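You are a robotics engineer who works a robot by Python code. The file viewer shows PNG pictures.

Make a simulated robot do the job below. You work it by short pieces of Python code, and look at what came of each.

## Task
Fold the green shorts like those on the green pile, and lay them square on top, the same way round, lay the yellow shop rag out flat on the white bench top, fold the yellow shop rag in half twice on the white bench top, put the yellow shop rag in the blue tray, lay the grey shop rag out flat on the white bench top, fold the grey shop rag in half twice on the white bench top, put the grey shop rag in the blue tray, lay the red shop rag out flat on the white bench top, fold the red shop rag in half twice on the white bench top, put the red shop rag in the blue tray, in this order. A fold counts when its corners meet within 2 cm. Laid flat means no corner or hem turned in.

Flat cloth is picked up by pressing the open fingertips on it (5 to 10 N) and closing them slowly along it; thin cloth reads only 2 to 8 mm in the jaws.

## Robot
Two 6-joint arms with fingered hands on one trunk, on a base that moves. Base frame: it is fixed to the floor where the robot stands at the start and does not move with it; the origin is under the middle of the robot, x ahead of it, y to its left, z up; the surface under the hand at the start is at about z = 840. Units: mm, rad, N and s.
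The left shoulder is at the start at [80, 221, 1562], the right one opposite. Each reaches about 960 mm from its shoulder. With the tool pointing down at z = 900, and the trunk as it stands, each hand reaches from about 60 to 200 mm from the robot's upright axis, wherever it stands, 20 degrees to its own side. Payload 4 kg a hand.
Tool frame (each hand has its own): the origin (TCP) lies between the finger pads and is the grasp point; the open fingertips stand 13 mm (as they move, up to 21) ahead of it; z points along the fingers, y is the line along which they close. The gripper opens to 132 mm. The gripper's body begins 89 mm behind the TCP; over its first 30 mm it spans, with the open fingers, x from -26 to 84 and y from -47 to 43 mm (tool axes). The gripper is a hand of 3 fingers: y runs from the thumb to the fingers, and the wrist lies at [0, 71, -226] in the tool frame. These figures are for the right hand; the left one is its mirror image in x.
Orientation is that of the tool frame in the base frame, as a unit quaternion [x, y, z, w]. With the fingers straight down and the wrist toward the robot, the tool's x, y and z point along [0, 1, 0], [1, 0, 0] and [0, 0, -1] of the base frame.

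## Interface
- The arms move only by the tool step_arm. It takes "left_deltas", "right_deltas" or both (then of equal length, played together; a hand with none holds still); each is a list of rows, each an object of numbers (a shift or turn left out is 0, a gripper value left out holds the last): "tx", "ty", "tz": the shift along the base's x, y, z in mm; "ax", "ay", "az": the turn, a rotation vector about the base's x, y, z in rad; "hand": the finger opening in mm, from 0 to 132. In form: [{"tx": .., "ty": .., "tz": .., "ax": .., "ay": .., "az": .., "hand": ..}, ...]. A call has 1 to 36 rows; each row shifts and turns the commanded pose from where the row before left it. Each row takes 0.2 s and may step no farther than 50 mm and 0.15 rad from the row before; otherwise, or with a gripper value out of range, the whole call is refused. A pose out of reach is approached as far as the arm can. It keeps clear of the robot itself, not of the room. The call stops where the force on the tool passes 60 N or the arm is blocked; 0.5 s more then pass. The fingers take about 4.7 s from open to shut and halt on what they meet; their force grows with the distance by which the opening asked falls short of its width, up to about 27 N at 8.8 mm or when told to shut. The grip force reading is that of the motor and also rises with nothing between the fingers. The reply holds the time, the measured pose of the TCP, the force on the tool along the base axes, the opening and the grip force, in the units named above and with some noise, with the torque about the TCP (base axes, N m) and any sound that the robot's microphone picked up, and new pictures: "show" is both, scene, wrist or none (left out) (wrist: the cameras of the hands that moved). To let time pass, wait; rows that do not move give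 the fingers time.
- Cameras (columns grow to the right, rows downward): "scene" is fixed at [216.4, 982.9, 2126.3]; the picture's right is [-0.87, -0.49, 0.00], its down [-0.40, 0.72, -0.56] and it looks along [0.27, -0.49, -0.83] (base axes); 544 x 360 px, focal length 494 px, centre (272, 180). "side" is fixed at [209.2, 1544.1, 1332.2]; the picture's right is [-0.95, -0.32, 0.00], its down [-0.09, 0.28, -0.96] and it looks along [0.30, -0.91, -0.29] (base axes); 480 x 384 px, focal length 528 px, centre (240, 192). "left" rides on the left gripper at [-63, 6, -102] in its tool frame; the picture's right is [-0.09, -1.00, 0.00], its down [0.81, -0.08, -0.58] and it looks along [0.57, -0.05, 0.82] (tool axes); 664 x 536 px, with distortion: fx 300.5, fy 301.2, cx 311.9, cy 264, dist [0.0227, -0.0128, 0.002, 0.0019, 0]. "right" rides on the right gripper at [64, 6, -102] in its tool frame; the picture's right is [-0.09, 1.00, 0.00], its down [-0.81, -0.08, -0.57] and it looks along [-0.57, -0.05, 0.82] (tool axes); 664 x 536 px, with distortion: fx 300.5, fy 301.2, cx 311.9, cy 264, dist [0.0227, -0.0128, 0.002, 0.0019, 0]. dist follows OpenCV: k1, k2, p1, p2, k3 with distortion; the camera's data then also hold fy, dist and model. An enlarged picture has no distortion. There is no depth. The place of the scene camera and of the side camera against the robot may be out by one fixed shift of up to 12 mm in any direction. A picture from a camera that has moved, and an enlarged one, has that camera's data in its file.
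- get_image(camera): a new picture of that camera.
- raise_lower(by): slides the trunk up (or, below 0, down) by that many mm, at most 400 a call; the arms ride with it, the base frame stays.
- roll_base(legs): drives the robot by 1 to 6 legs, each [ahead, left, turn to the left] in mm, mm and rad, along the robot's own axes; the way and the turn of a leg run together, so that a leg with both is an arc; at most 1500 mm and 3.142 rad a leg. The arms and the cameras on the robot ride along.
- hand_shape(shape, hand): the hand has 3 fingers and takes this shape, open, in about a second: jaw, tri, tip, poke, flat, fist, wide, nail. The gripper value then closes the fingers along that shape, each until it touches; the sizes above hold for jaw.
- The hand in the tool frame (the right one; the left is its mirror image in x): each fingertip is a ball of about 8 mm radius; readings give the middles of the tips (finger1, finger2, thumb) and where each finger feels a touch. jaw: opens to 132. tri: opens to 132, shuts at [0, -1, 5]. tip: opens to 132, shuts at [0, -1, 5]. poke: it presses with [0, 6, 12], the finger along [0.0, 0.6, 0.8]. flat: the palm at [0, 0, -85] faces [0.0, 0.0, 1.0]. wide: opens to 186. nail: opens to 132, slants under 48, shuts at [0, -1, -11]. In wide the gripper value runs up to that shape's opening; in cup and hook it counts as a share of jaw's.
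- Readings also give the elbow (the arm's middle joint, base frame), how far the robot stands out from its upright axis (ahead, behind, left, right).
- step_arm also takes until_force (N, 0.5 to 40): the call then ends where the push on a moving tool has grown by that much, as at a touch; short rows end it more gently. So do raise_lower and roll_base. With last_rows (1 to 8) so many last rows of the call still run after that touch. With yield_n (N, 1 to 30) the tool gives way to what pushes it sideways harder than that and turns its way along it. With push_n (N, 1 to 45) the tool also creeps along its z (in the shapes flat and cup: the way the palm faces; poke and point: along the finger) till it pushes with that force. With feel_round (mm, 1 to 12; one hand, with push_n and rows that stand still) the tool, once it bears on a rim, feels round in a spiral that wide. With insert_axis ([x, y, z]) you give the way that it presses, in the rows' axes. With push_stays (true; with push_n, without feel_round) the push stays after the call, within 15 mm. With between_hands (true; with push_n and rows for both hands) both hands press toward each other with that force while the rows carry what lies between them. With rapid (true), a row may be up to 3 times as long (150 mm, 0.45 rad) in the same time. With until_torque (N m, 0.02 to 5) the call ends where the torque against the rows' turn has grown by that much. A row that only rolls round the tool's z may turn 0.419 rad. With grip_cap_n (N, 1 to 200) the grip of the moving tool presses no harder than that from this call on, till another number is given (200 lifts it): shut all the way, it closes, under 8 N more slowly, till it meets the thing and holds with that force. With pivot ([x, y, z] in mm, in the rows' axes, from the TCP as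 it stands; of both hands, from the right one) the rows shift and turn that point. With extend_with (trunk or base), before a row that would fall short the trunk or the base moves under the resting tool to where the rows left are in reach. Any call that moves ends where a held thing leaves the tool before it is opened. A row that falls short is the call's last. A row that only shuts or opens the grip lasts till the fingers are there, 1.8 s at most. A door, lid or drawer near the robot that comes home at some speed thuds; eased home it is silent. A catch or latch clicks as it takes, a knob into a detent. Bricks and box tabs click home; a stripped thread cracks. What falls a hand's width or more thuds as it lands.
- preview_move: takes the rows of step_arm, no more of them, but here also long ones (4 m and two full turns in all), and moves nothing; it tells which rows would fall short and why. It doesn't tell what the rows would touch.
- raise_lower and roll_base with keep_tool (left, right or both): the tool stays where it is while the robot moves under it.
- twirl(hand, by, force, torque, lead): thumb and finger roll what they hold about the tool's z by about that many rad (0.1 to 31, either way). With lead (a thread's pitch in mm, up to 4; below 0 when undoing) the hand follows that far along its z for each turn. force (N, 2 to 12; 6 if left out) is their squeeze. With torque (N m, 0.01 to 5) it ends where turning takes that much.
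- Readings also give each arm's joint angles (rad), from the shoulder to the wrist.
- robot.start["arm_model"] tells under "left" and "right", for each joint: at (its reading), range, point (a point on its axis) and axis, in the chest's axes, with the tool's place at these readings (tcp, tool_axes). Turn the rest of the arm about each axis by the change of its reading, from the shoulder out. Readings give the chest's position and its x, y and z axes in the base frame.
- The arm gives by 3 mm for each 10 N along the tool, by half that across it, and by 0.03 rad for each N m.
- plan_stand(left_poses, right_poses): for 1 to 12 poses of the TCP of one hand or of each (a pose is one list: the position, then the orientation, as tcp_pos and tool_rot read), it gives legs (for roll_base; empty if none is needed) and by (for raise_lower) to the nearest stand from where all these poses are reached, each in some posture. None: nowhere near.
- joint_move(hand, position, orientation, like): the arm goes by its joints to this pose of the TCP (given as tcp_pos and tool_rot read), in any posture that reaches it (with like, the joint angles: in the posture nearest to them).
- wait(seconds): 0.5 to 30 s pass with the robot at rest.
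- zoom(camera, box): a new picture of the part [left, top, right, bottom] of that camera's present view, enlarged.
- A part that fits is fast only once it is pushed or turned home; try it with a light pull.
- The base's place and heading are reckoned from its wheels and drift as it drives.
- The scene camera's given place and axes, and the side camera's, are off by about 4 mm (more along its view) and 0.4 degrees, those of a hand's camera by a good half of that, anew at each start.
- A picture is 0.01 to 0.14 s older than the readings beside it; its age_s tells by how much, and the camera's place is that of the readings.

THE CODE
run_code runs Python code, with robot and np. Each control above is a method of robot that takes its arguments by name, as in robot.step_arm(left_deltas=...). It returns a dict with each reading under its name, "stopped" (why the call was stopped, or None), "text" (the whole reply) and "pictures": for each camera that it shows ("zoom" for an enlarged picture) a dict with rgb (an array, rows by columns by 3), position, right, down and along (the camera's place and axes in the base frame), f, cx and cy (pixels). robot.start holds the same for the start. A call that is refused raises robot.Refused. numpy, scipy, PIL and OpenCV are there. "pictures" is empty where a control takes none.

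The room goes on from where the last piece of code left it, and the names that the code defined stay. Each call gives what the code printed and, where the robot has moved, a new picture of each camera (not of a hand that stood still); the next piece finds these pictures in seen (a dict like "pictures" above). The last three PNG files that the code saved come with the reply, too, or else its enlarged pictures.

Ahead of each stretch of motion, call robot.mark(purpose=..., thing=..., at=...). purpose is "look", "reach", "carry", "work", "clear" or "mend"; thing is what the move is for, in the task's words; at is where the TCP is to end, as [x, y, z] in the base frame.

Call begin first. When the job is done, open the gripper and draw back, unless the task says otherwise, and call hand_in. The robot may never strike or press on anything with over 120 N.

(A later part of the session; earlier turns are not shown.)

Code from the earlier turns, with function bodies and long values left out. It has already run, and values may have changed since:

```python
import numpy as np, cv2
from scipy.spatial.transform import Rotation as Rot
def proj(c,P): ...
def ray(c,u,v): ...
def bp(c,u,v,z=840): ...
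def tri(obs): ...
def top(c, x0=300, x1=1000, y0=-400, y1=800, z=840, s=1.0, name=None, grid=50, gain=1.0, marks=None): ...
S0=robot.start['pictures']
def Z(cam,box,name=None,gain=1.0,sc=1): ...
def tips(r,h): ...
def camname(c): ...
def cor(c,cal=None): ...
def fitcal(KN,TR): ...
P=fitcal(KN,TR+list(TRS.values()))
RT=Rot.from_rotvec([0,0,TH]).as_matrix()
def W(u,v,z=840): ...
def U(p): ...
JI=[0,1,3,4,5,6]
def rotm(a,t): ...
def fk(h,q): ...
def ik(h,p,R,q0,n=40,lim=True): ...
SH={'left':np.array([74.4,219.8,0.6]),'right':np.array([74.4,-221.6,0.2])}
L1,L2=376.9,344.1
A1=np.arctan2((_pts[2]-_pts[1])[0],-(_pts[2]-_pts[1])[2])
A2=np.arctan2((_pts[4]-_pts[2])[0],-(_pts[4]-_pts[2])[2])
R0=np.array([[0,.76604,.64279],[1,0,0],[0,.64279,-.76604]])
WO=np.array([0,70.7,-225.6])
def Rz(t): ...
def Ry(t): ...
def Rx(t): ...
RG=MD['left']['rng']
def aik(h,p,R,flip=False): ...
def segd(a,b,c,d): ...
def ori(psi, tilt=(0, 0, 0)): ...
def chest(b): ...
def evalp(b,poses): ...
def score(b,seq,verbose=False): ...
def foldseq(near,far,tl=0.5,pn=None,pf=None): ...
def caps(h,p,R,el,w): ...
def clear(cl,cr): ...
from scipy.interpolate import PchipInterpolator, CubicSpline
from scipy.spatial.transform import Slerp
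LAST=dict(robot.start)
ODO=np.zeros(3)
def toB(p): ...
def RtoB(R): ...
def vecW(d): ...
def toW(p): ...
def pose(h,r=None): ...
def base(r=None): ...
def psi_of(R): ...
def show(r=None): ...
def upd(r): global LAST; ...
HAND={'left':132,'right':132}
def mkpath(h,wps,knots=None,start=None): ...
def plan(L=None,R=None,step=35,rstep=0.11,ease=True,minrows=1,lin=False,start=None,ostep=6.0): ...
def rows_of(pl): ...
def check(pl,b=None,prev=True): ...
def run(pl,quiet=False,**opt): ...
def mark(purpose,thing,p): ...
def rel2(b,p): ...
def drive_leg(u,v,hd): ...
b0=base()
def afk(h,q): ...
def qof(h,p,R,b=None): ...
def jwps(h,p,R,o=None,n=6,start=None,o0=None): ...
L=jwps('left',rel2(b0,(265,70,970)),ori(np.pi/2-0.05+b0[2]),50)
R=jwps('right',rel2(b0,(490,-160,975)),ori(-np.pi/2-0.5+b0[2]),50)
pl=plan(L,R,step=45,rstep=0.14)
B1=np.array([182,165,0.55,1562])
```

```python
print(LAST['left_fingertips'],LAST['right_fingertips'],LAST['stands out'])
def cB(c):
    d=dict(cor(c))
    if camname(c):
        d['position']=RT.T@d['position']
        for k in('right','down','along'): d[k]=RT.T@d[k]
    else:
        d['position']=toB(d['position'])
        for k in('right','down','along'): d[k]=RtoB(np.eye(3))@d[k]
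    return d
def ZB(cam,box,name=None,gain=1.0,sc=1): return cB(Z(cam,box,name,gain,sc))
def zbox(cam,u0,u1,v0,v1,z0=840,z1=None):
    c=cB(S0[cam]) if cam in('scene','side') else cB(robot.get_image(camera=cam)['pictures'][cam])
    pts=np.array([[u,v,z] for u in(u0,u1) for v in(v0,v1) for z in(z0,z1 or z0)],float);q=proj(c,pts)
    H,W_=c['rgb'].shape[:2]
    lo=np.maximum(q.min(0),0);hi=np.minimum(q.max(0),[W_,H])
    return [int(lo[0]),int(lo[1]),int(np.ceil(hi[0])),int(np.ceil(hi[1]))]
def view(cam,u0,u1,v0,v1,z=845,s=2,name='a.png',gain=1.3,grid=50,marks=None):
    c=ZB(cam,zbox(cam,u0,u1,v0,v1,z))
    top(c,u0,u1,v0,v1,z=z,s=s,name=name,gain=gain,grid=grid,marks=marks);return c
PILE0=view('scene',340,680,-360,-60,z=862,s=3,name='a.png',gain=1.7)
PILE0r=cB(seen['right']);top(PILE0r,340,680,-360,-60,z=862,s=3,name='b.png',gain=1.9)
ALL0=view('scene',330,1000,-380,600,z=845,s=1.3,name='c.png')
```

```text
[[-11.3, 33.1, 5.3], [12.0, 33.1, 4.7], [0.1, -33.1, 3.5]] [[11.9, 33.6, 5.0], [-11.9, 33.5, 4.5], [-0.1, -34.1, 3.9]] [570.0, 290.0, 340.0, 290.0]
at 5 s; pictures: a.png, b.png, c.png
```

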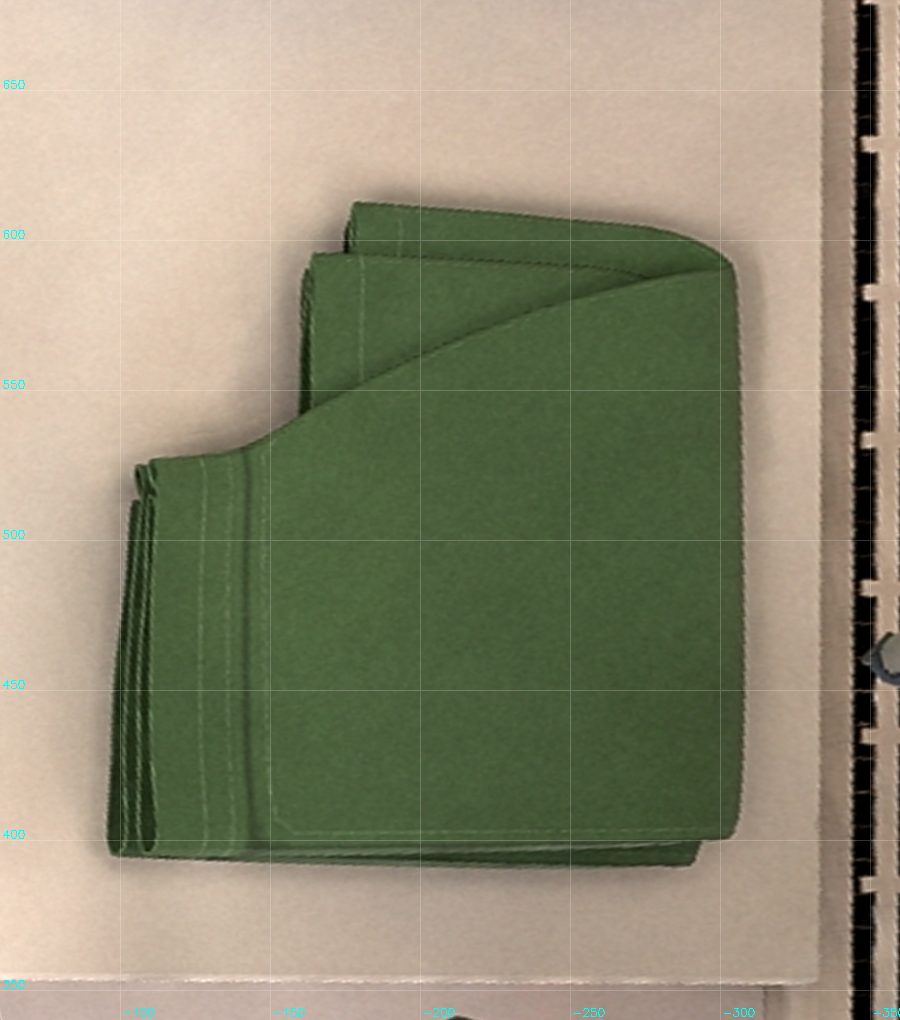

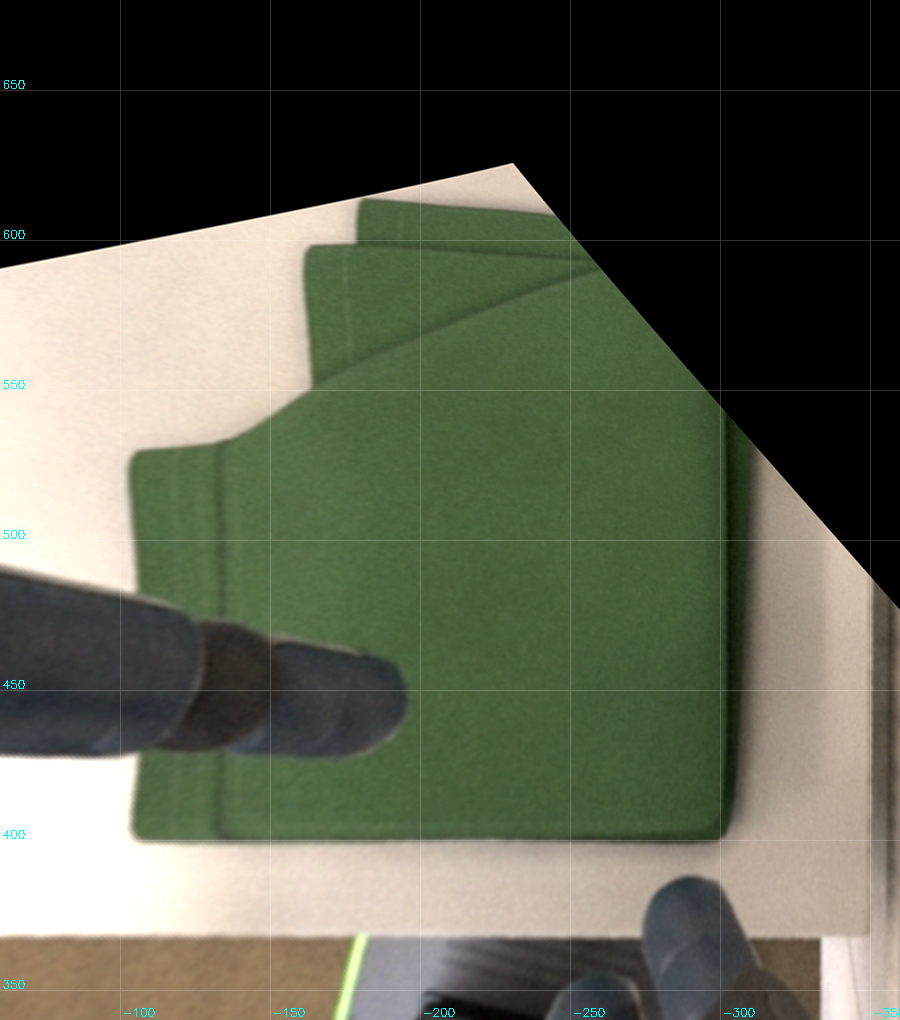

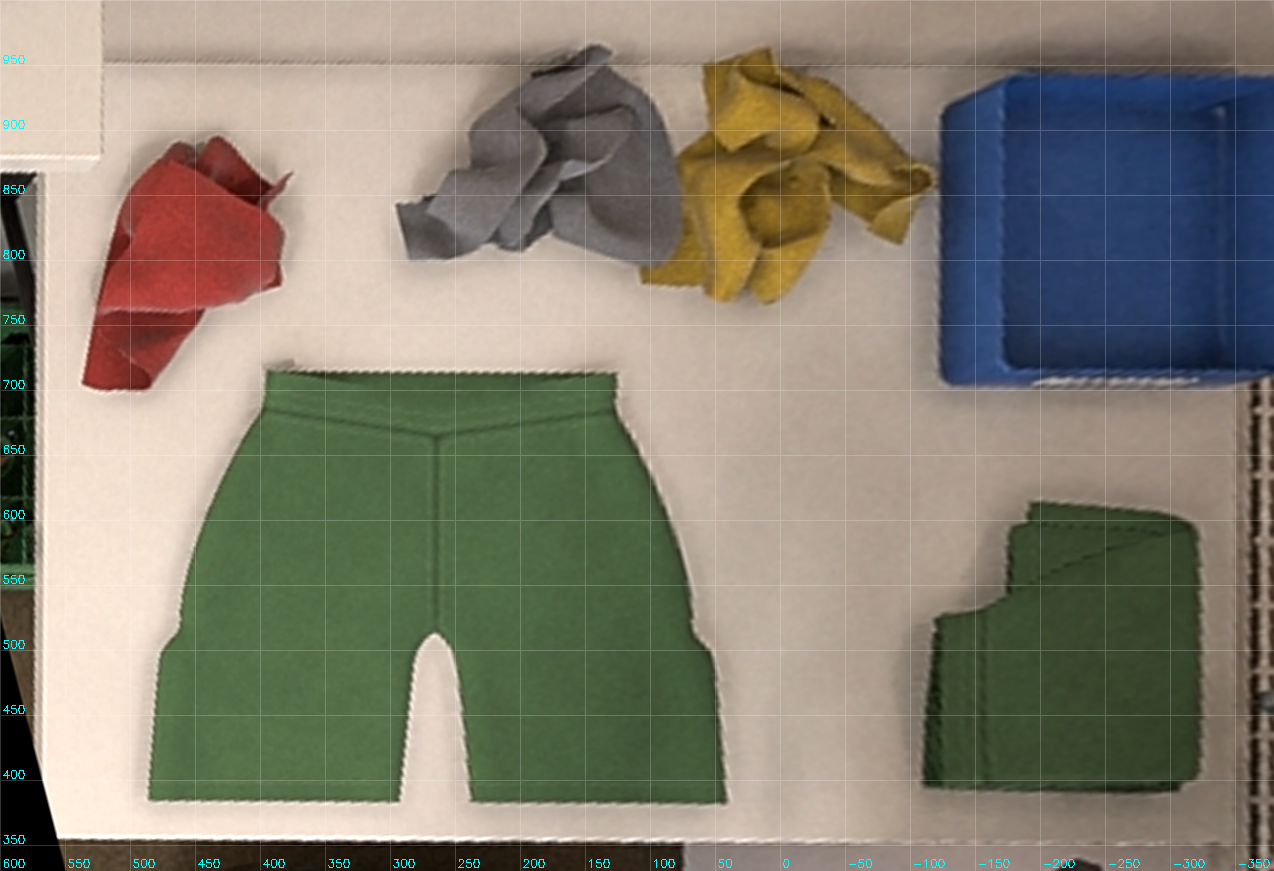

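```python
def drive(u,v,hd,**kw):
    b=base();d=Rz(-b[2])@np.array([u-b[0],v-b[1],0]);t=hd-b[2]
    if abs(t)>1e-3:
        V=np.array([[np.sin(t)/t,-(1-np.cos(t))/t],[(1-np.cos(t))/t,np.sin(t)/t]]);d=np.linalg.solve(V,d[:2])
    r=upd(robot.roll_base(legs=[[round(float(d[0]),1),round(float(d[1]),1),round(float(t),4)]],**kw));show();return r
np.set_printoptions(suppress=True)
mark('reach','green shorts',(400,70,850))
r=drive(*B1[:3])
```

```text
t 7.9 stopped None base [ 186.35  168.48    0.55 1562.  ]
left [378.1 367.  971.2] psi 2.07 z [-0. -0. -1.] F [-1.8  0.9 -5.5] open 51.3 grip 0.2 q [-0.4  -0.47  2.11  0.66 -1.41  1.89]
right [689.7 286.7 975.8] psi -1.53 z [ 0.  0. -1.] F [-2.4 -2.   1. ] open 50.1 grip 0.0 q [ 0.   -0.01  1.74  0.61 -1.38  2.06]
at 8 s; pictures: scene, right, left, side
```

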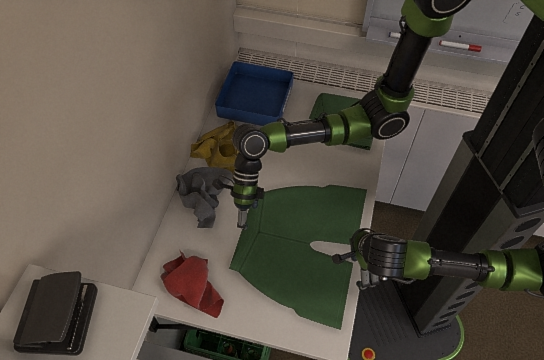

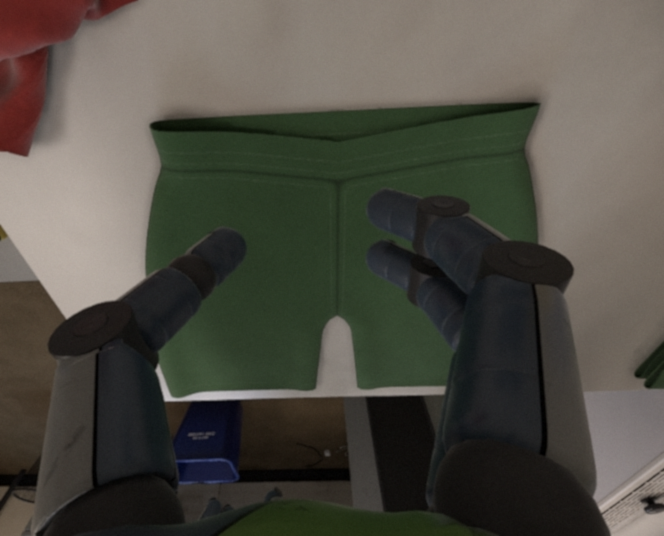

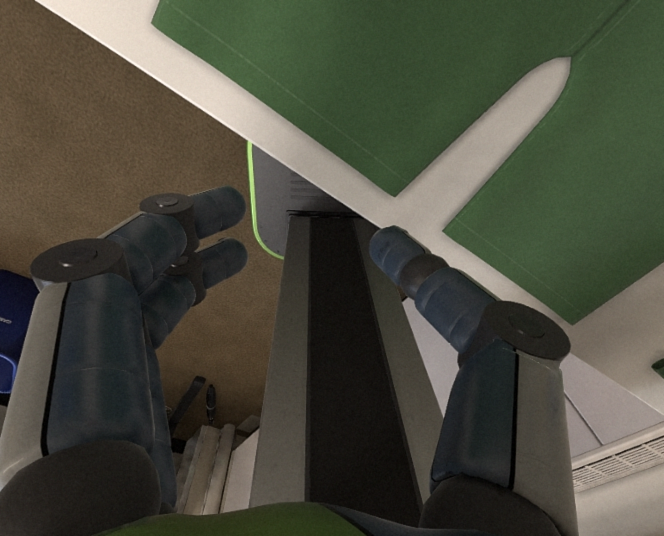

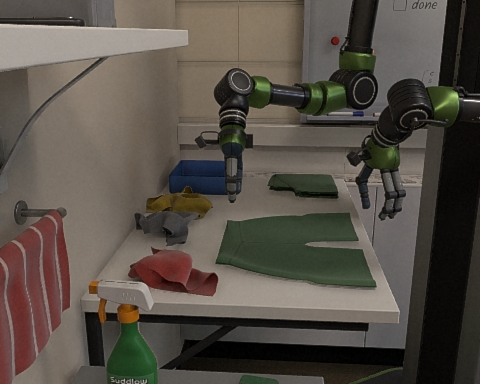

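```python
cl,cr=cB(seen['left']),cB(seen['right'])
for n,a,b in(('crotch',(570,57),(337,315)),('hLi',(395,196),(315,389)),('hRi',(443,231),(358,388)),('hLo',(152,23),(173,396))):
    print(n,tri([(cl,*a),(cr,*b)]),bp(cl,*a,z=845),bp(cr,*b,z=845))
print('hRo',bp(cl,573,324,845),'wL',bp(cr,150,126,845),'wR',bp(cr,540,103,845))
top(cr,340,760,0,520,z=845,s=2,name='a.png',gain=1.6,marks=U(P[4:]));top(cl,340,760,0,520,z=845,s=2,name='b.png',gain=1.3,marks=U(P[4:]))
```

```text
crotch (array([518.2, 266.8, 841.2]), [0.7, 0.7]) [516.6 268.3 845. ] [522.5 267.7 845. ]
hLi (array([389.7, 296.6, 846.1]), [0.6, 0.6]) [389.2 295.5 845. ] [388.5 297.2 845. ]
hRi (array([388.5, 240.2, 845.3]), [0.2, 0.2]) [388.4 239.8 845. ] [388.3 240.4 845. ]
hLo (array([390.2, 486.5, 849.9]), [0.8, 0.8]) [389.6 489.2 845. ] [382.6 489.9 845. ]
hRo [386.6  41.5 845. ] wL [716.2 401.3 845. ] wR [717.2 129.6 845. ]
at 8 s; pictures: a.png, b.png
```

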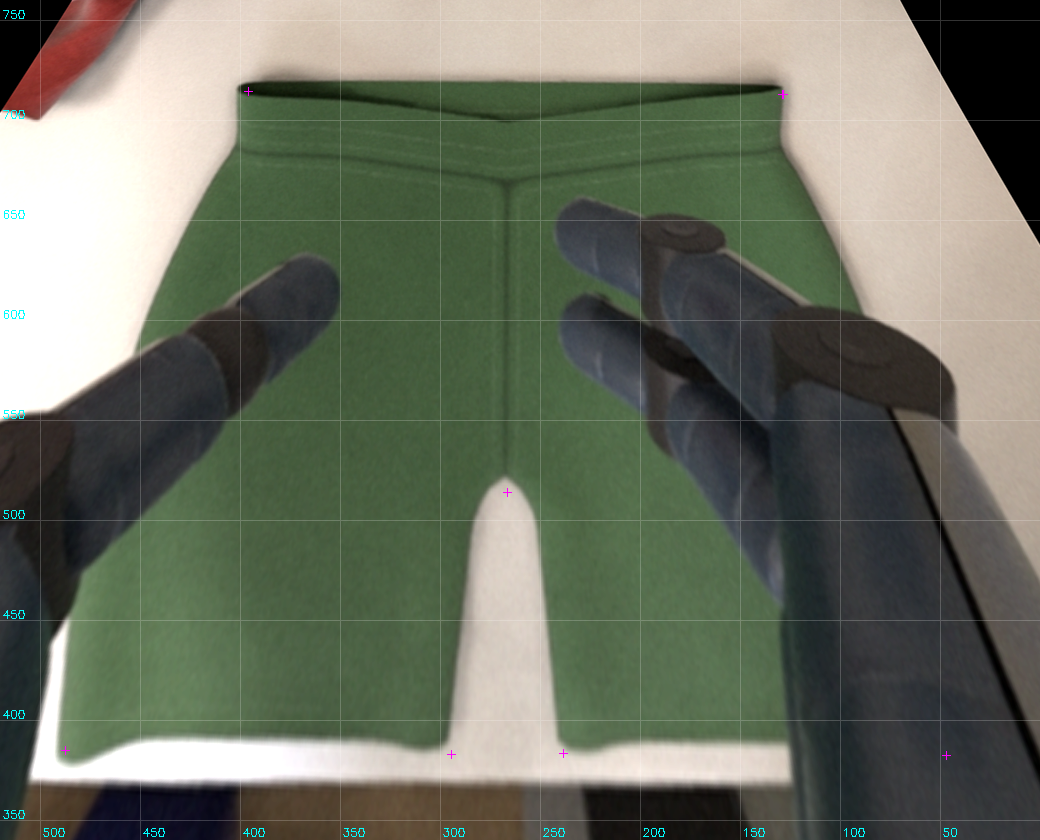

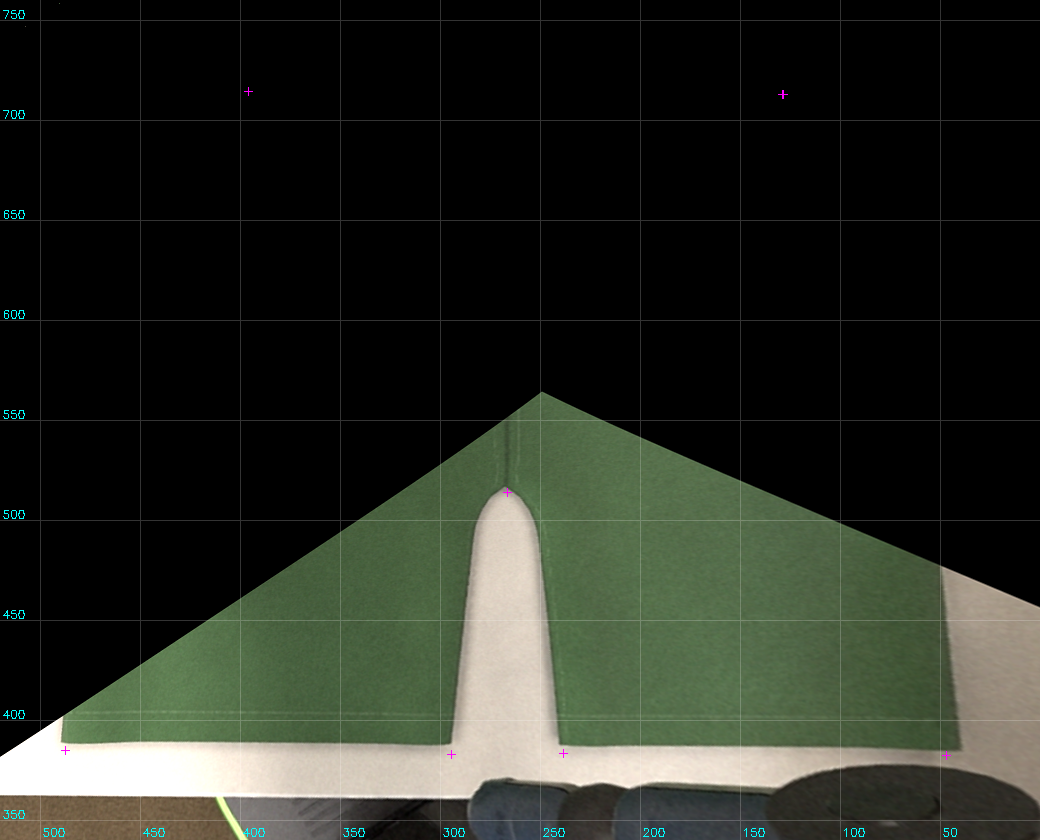

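```python
ODO[:]=[-4.5,-1.5,0]
RL=ori(np.pi/2+0.15);RR_=ori(-np.pi/2)
pl=plan(L=[((405,90,905),RL),((408,71,868),RL)],R=[((694,165,905),RR_),((694,154,868),RR_)],step=42)
check(pl)
mark('reach','green shorts',(408,71,853))
r=run(pl)
za=ZB('side',zbox('side',340,760,20,220,840,930),'a.png',1.5,2)
```

```text
rows 10 margin(row,joint) {'left': (0.46, 0, 2), 'right': (0.58, 4, 4)} clear (31, 8)
every row is in reach
left fingertips at the last pose, as now bent (base frame): [[380.0, 207.0, 863.0], [358.0, 198.0, 863.0], [395.0, 141.0, 864.0]]
right fingertips at the last pose, as now bent (base frame): [[658.0, 295.0, 863.0], [634.0, 289.0, 863.0], [629.0, 357.0, 864.0]]
t 10.8 stopped None base [ 182.15  164.53    0.55 1562.  ]
left [408.2  69.6 868.2] psi 1.72 z [-0.  0. -1.] F [-1.4  1.3 -3.5] open 51.3 grip 0.0 q [-1.32 -0.01  1.42  0.52 -0.89  2.26]
right [694.3 152.9 868.1] psi -1.57 z [-0.  0. -1.] F [-2.4 -2.2  1.1] open 50.1 grip 0.2 q [ 0.35 -0.09  1.5   0.71 -1.33  1.62]
  | left joints allow a turn about the tool's z of: [0.873, -0.349]
  | right joints allow a turn about the tool's z of: [1.047, -1.396]
at 11 s; pictures: scene, right, left, side, a.png
```

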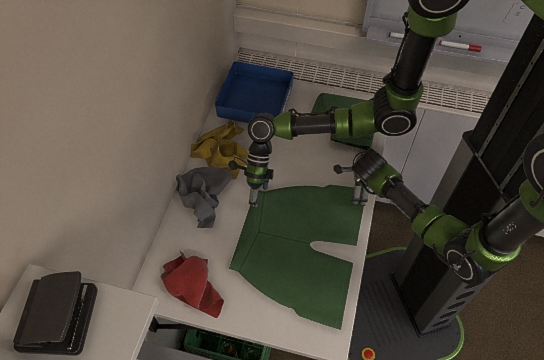

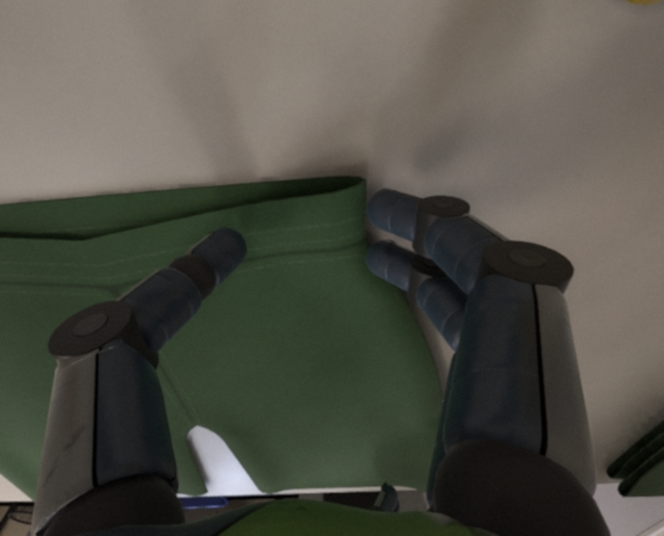

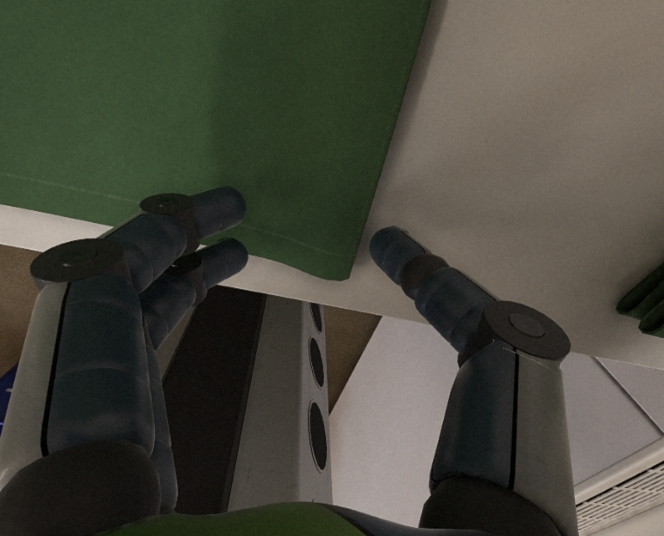

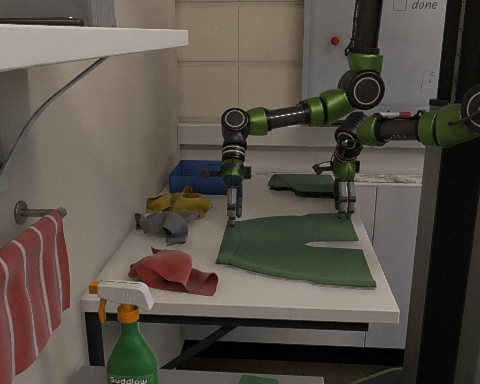

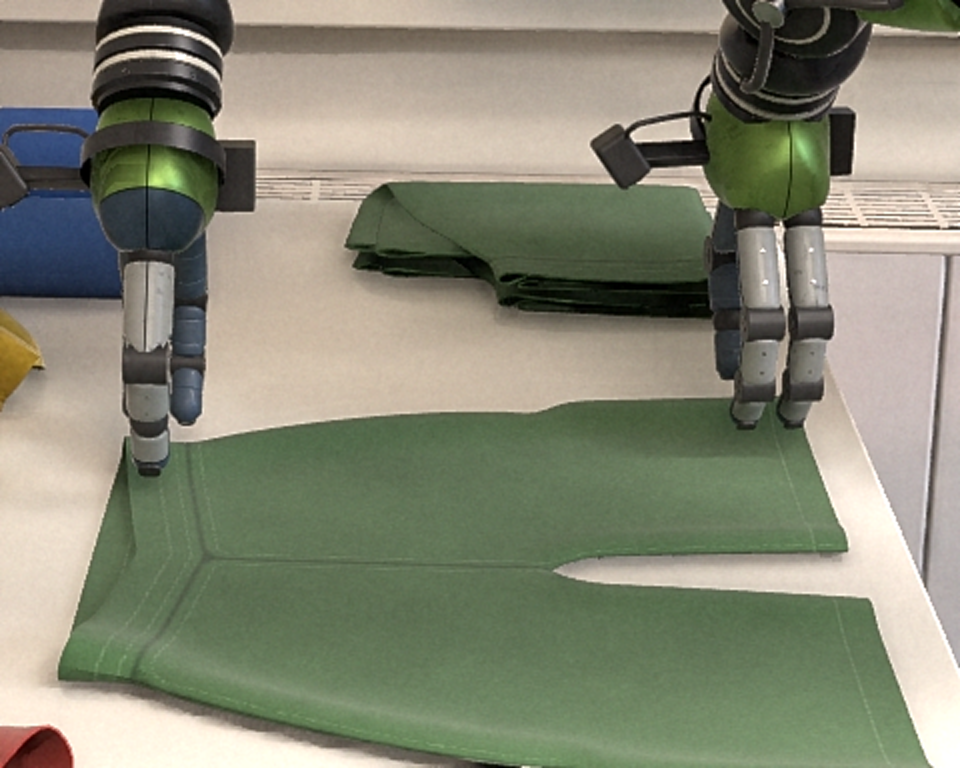

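```python
rows=[{'tz':-5},{'tz':-4}]+[{'tz':0}]*6
r=upd(robot.step_arm(left_deltas=rows,right_deltas=rows,push_n=6));show();print(r['text'])
```

```text
t 13.0 stopped None base [ 181.45  165.02    0.55 1562.1 ]
left [409.   69.5 855.1] psi 1.72 z [ 0.    0.01 -1.  ] F [-1.5  2.   7.7] open 42.6 grip 0.5 q [-1.32  0.01  1.36  0.53 -0.86  2.24]
right [693.7 153.3 857.6] psi -1.57 z [-0.  0. -1.] F [-2.  -1.2  1.6] open 50.1 grip 0.2 q [ 0.35 -0.08  1.46  0.72 -1.3   1.6 ]
  | left joints allow a turn about the tool's z of: [1.047, -0.349]
  | right joints allow a turn about the tool's z of: [1.047, -1.571]
time: 13.0
left_tcp_pos: [382.8, 171.8, 855.1]
left_tool_rot: [-0.198, 0.98, 0.004, 0.0]
left_wrist_force: [-2.0, 1.6, 7.7]
left_mean force: [-1.86, 1.9, 7.73]
left_torque: [0.24, -0.17, 0.09]
left_opening: 42.6
left_gripper_force: 0.5
left_shape: jaw
left_fingertips: [[-11.9, 28.9, 4.6], [12.1, 29.3, 4.3], [0.1, -29.4, 3.9]]
left_joint angles: [-1.319, 0.009, 0.0, 1.36, 0.532, -0.859, 2.243]
left_elbow: [71.0, 398.0, 1188.0]
right_tcp_pos: [637.6, 323.9, 857.6]
right_tool_rot: [0.992, 0.125, -0.001, -0.002]
right_wrist_force: [-1.6, -1.7, 1.6]
right_mean force: [-1.97, -2.41, 1.32]
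right_torque: [0.16, -0.17, -0.05]
right_opening: 50.1
right_gripper_force: 0.2
right_shape: jaw
right_fingertips: [[11.9, 33.6, 5.0], [-11.9, 33.5, 4.5], [-0.1, -34.1, 3.9]]
right_joint angles: [0.354, -0.08, 0.0, 1.461, 0.717, -1.302, 1.595]
right_elbow: [358.0, 113.0, 1185.0]
left joints allow a turn about the tool's z of: [1.047, -0.349]
right joints allow a turn about the tool's z of: [1.047, -1.571]
trunk travel left (down, up): [-815.0, 25.0]
robot x, y, heading: [136.5, 206.1, 0.793]
stands out: [510.0, 290.0, 310.0, 400.0]
chest position: [138.6, 207.6, 1562.1]
chest axes: [[0.6983, 0.7158, -0.0009], [-0.7158, 0.6983, 0.0004], [0.0009, 0.0004, 1.0]]
at 13 s; pictures: scene, right, left, side
```

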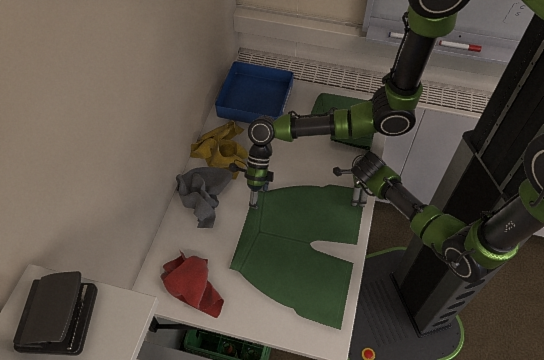

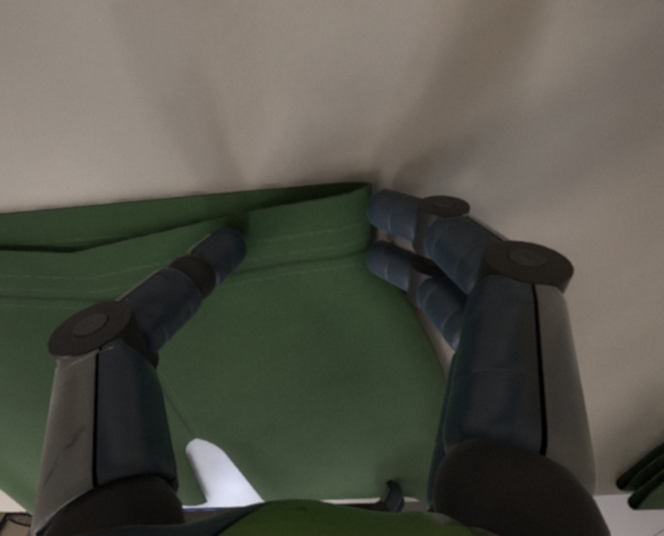

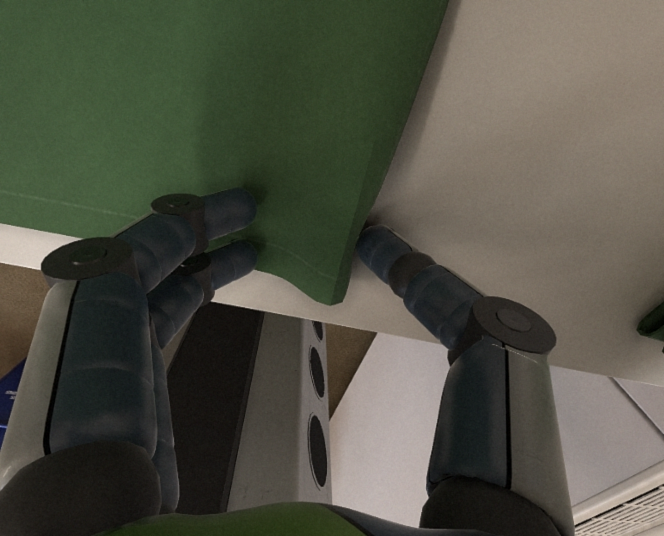

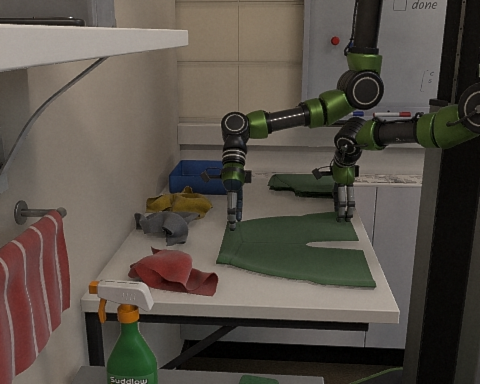

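```python
r=upd(robot.step_arm(right_deltas=[{'tz':-2}]+[{'tz':0}]*4,push_n=7));show()
if LAST['right_wrist_force'][2]>4.5:
    rl=[{'hand':h} for h in(38,33,28,23,18,13,0)];rr=[{'hand':h} for h in(44,38,32,26,20,14,0)]
    r=upd(robot.step_arm(left_deltas=rl,right_deltas=rr));HAND['left']=HAND['right']=0;show();print(r['left_fingertips'],r['right_fingertips'])
za=ZB('side',zbox('side',340,760,20,220,840,930),'a.png',1.5,2)
```

```text
t 14.4 stopped None base [ 181.02  164.93    0.55 1562.1 ]
left [409.   69.4 855.1] psi 1.72 z [ 0.    0.01 -1.  ] F [-0.9  2.   6.6] open 43.2 grip 0.5 q [-1.32  0.01  1.36  0.53 -0.86  2.24]
right [693.5 153.8 854.2] psi -1.57 z [-0.    0.01 -1.  ] F [-2.9 -2.6  7.5] open 50.6 grip 0.1 q [ 0.36 -0.08  1.45  0.72 -1.3   1.58]
  | right joints allow a turn about the tool's z of: [1.047, -4.887]
t 18.6 stopped None base [ 181.55  165.      0.55 1562.1 ]
left [408.6  69.8 853.2] psi 1.72 z [ 0. -0. -1.] F [-1.1  2.6  1.5] open 11.7 grip 26.7 q [-1.32  0.    1.36  0.55 -0.85  2.23]
right [693.2 153.5 852.9] psi -1.57 z [ 0.  0. -1.] F [-3.  -2.4  2.2] open 13.6 grip 26.7 q [ 0.35 -0.08  1.45  0.72 -1.29  1.59]
  | left joints allow a turn about the tool's z of: [1.047, -0.349]
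  | right joints allow a turn about the tool's z of: [1.047, -4.887]
[[-11.4, 8.1, 3.0], [12.3, 8.0, 2.2], [-1.0, -6.1, 0.2]] [[12.1, 7.7, 3.1], [-12.2, 8.6, 2.7], [-0.6, -9.0, -0.4]]
at 19 s; pictures: scene, right, left, side, a.png
```

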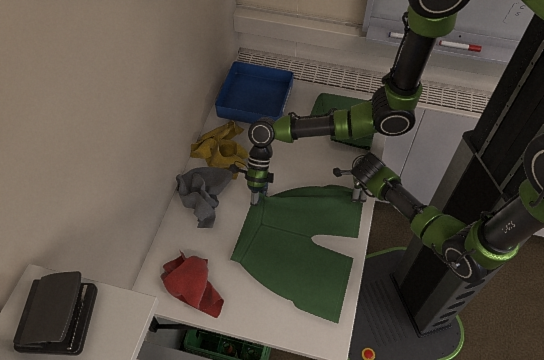

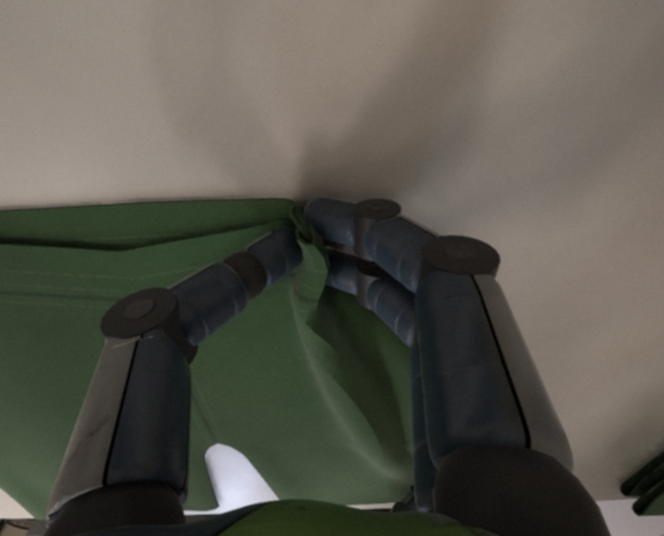

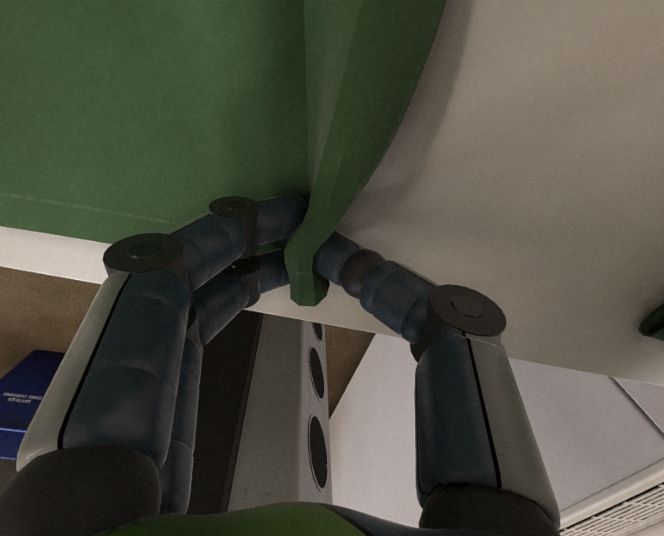

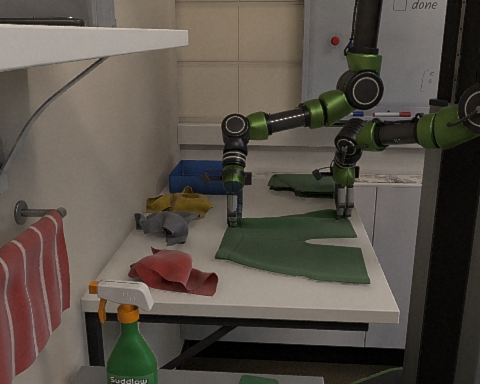

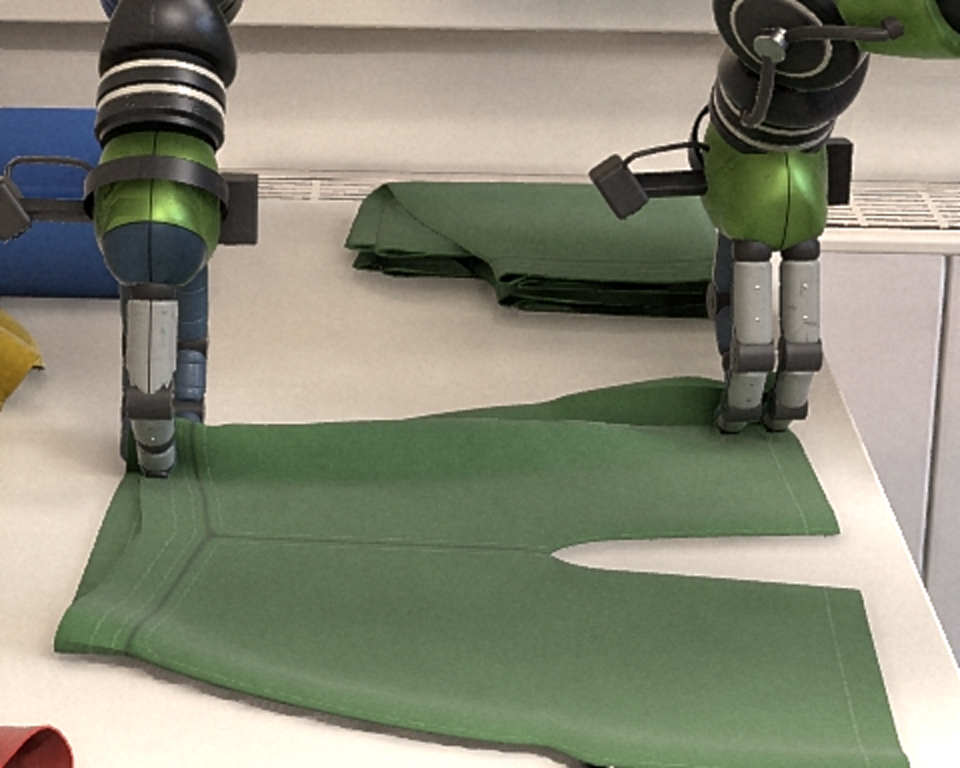

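```python
c=view('scene',330,760,0,520,z=845,s=2.2,name='a.png',gain=1.5)
Z('right',[230,150,410,330],'b.png',2.2,1.3);Z('left',[230,170,410,330],'c.png',1.8,1.3)
```

```text
at 19 s; pictures: a.png, b.png, c.png
```

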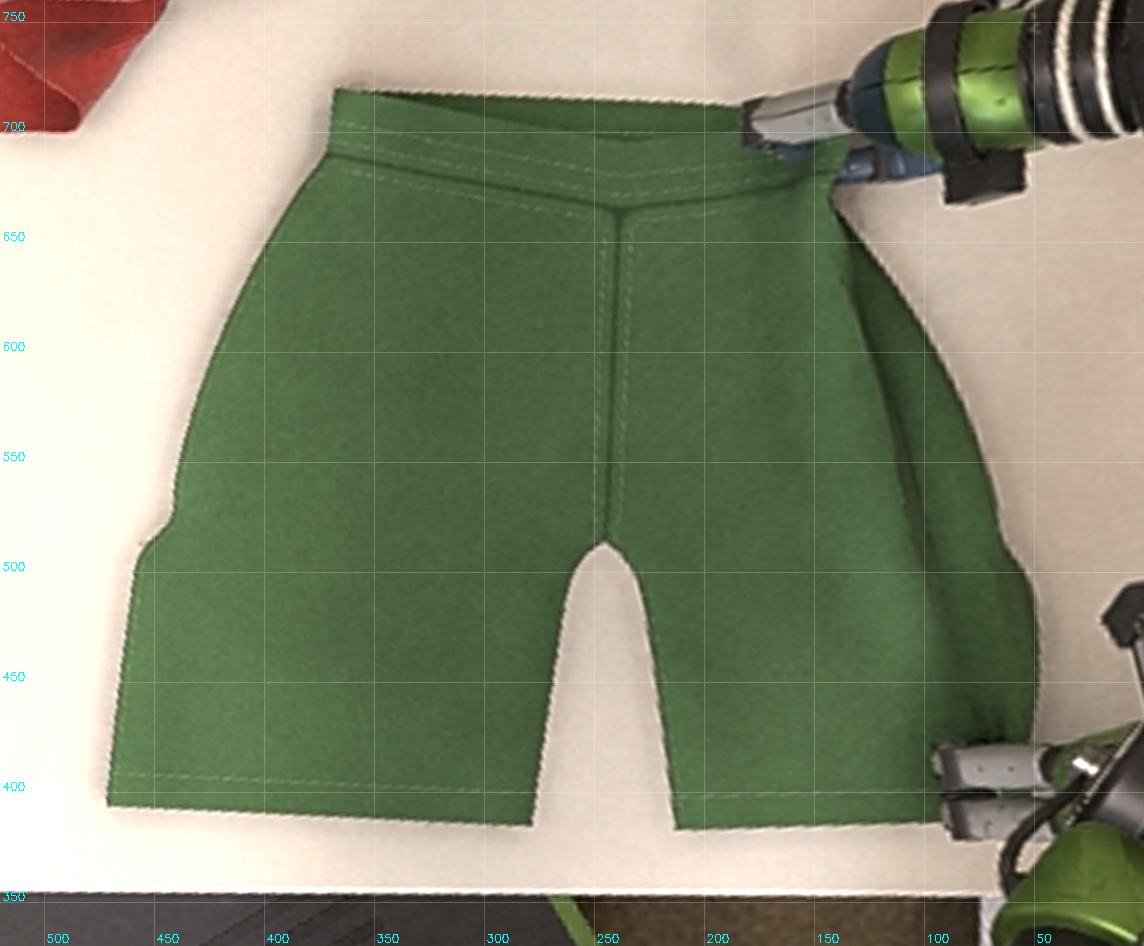

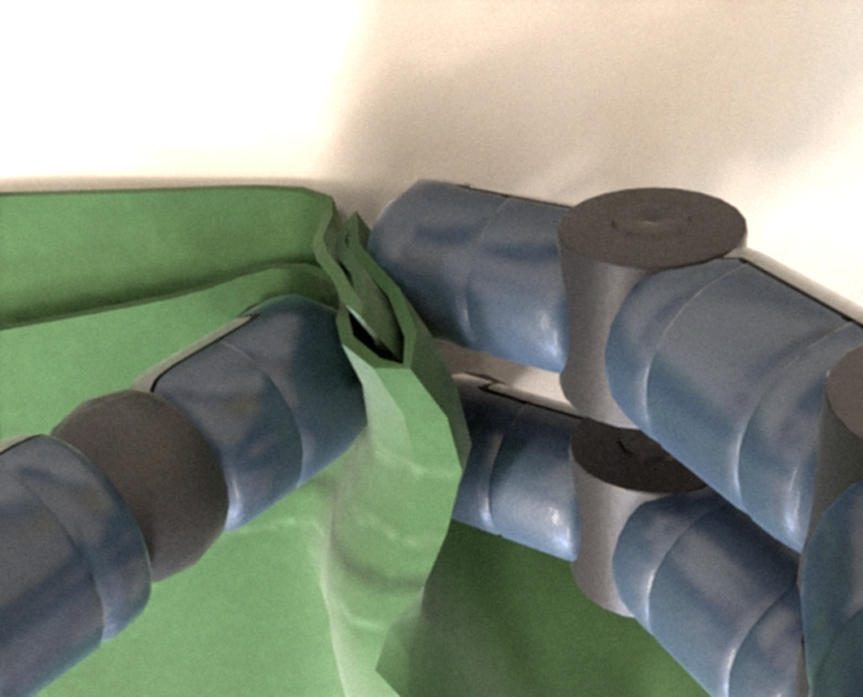

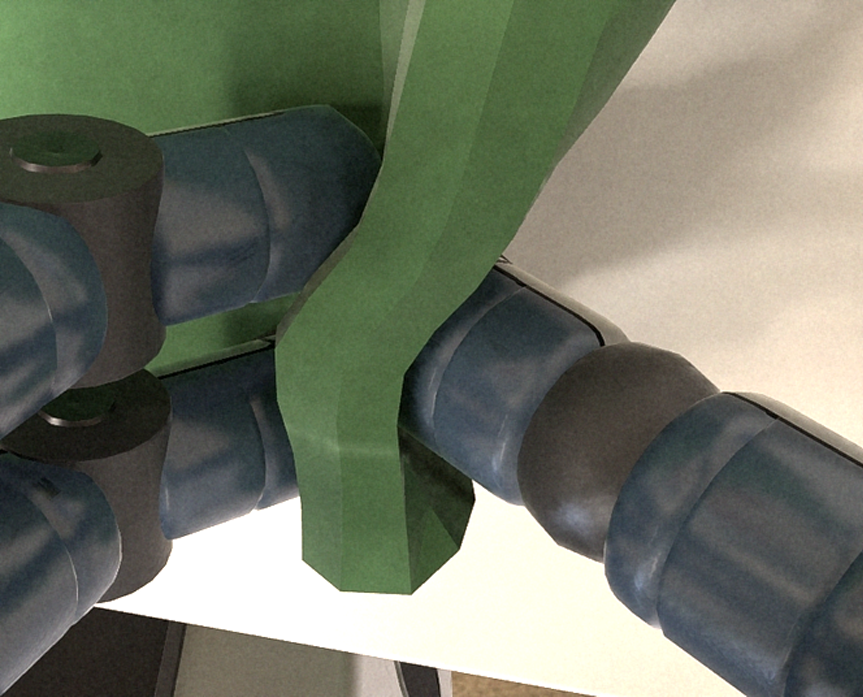

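```python
def arc(h,end,hgt,tilt,n=8,R1=None,t0=0.35):
    p0,Rs=pose(h);end=np.array(end,float);out=[]
    R1=Rs if R1 is None else R1
    sl=Slerp([0,1],Rot.from_matrix([Rs,R1]))
    for t in np.linspace(0,1,n+1)[1:]:
        s=(1-np.cos(np.pi*t))/2;p=p0+(end-p0)*s;p[2]+=hgt*np.sin(np.pi*t)
        k=max(0,(t-t0)/(1-t0))
        out.append((p,Rot.from_rotvec(np.array(tilt,float)*k).as_matrix()@sl(t).as_matrix()))
    return out
L=arc('left',(416,410,876),152,(-0.35,0,0),R1=ori(np.pi/2+0.1));R=arc('right',(698,315,872),66,(-0.35,0,0),R1=ori(-np.pi/2+0.05))
for a,b in zip(L,R): print(a[0].round(),b[0].round(),np.linalg.norm(a[0]-b[0]).round())
pl=plan(L,R,step=25);check(pl)
```

```text
[409.  83. 912.] [693. 160. 879.] 297.0
[410. 120. 964.] [694. 177. 902.] 296.0
[ 411.  175. 1001.] [695. 203. 920.] 296.0
[ 412.  240. 1017.] [696. 234. 928.] 297.0
[ 414.  305. 1009.] [697. 265. 927.] 297.0
[415. 360. 980.] [697. 291. 916.] 298.0
[416. 397. 933.] [698. 309. 897.] 298.0
[416. 410. 876.] [698. 315. 872.] 298.0
rows 23 margin(row,joint) {'left': (0.16, 20, 4), 'right': (0.64, 7, 4)} clear (14, 5)
every row is in reach
left fingertips at the last pose, as now bent (base frame): [[313.0, 514.0, 868.0], [290.0, 506.0, 870.0], [306.0, 498.0, 876.0]]
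right fingertips at the last pose, as now bent (base frame): [[616.0, 477.0, 871.0], [593.0, 469.0, 872.0], [600.0, 490.0, 868.0]]
at 19 s; pictures: scene, side
```

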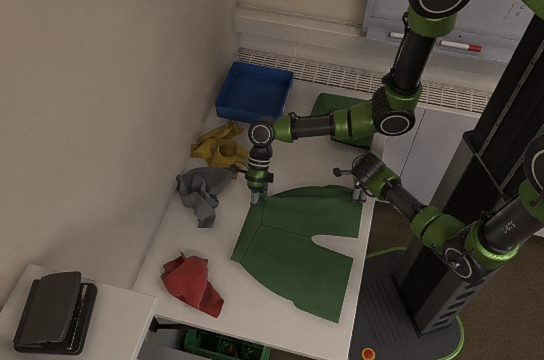

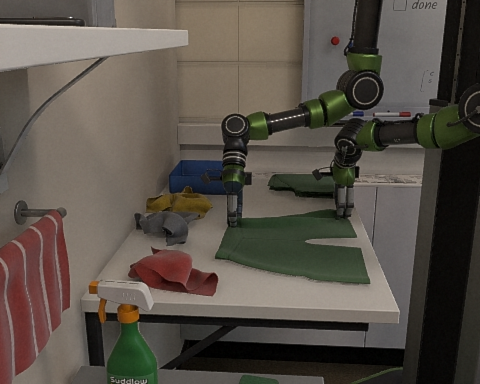

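```python
mark('work','green shorts',(416,410,876))
r=run(pl)
c=view('scene',330,760,150,560,z=848,s=2.2,name='a.png',gain=1.5)
za=ZB('side',zbox('side',340,760,220,520,840,930),'b.png',1.5,2)
```

```text
t 24.4 stopped None base [ 182.29  166.67    0.55 1562.  ]
left [415.1 410.7 874.2] psi 1.67 z [ 0.   -0.34 -0.94] F [-0.1  0.7 -2.3] open 9.2 grip 26.6 q [-0.02 -0.12  1.44  0.93 -1.81  1.15]
right [698.2 314.4 871. ] psi -1.52 z [ 0.   -0.34 -0.94] F [-3.8 -1.1  1.8] open 12.2 grip 27.3 q [-0.19  0.24  1.15  0.3  -1.19  2.18]
  | left joints allow a turn about the tool's z of: [0.349, -1.745]
  | right joints allow a turn about the tool's z of: [0.524, -1.222]
at 24 s; pictures: scene, right, left, side, a.png, b.png
```

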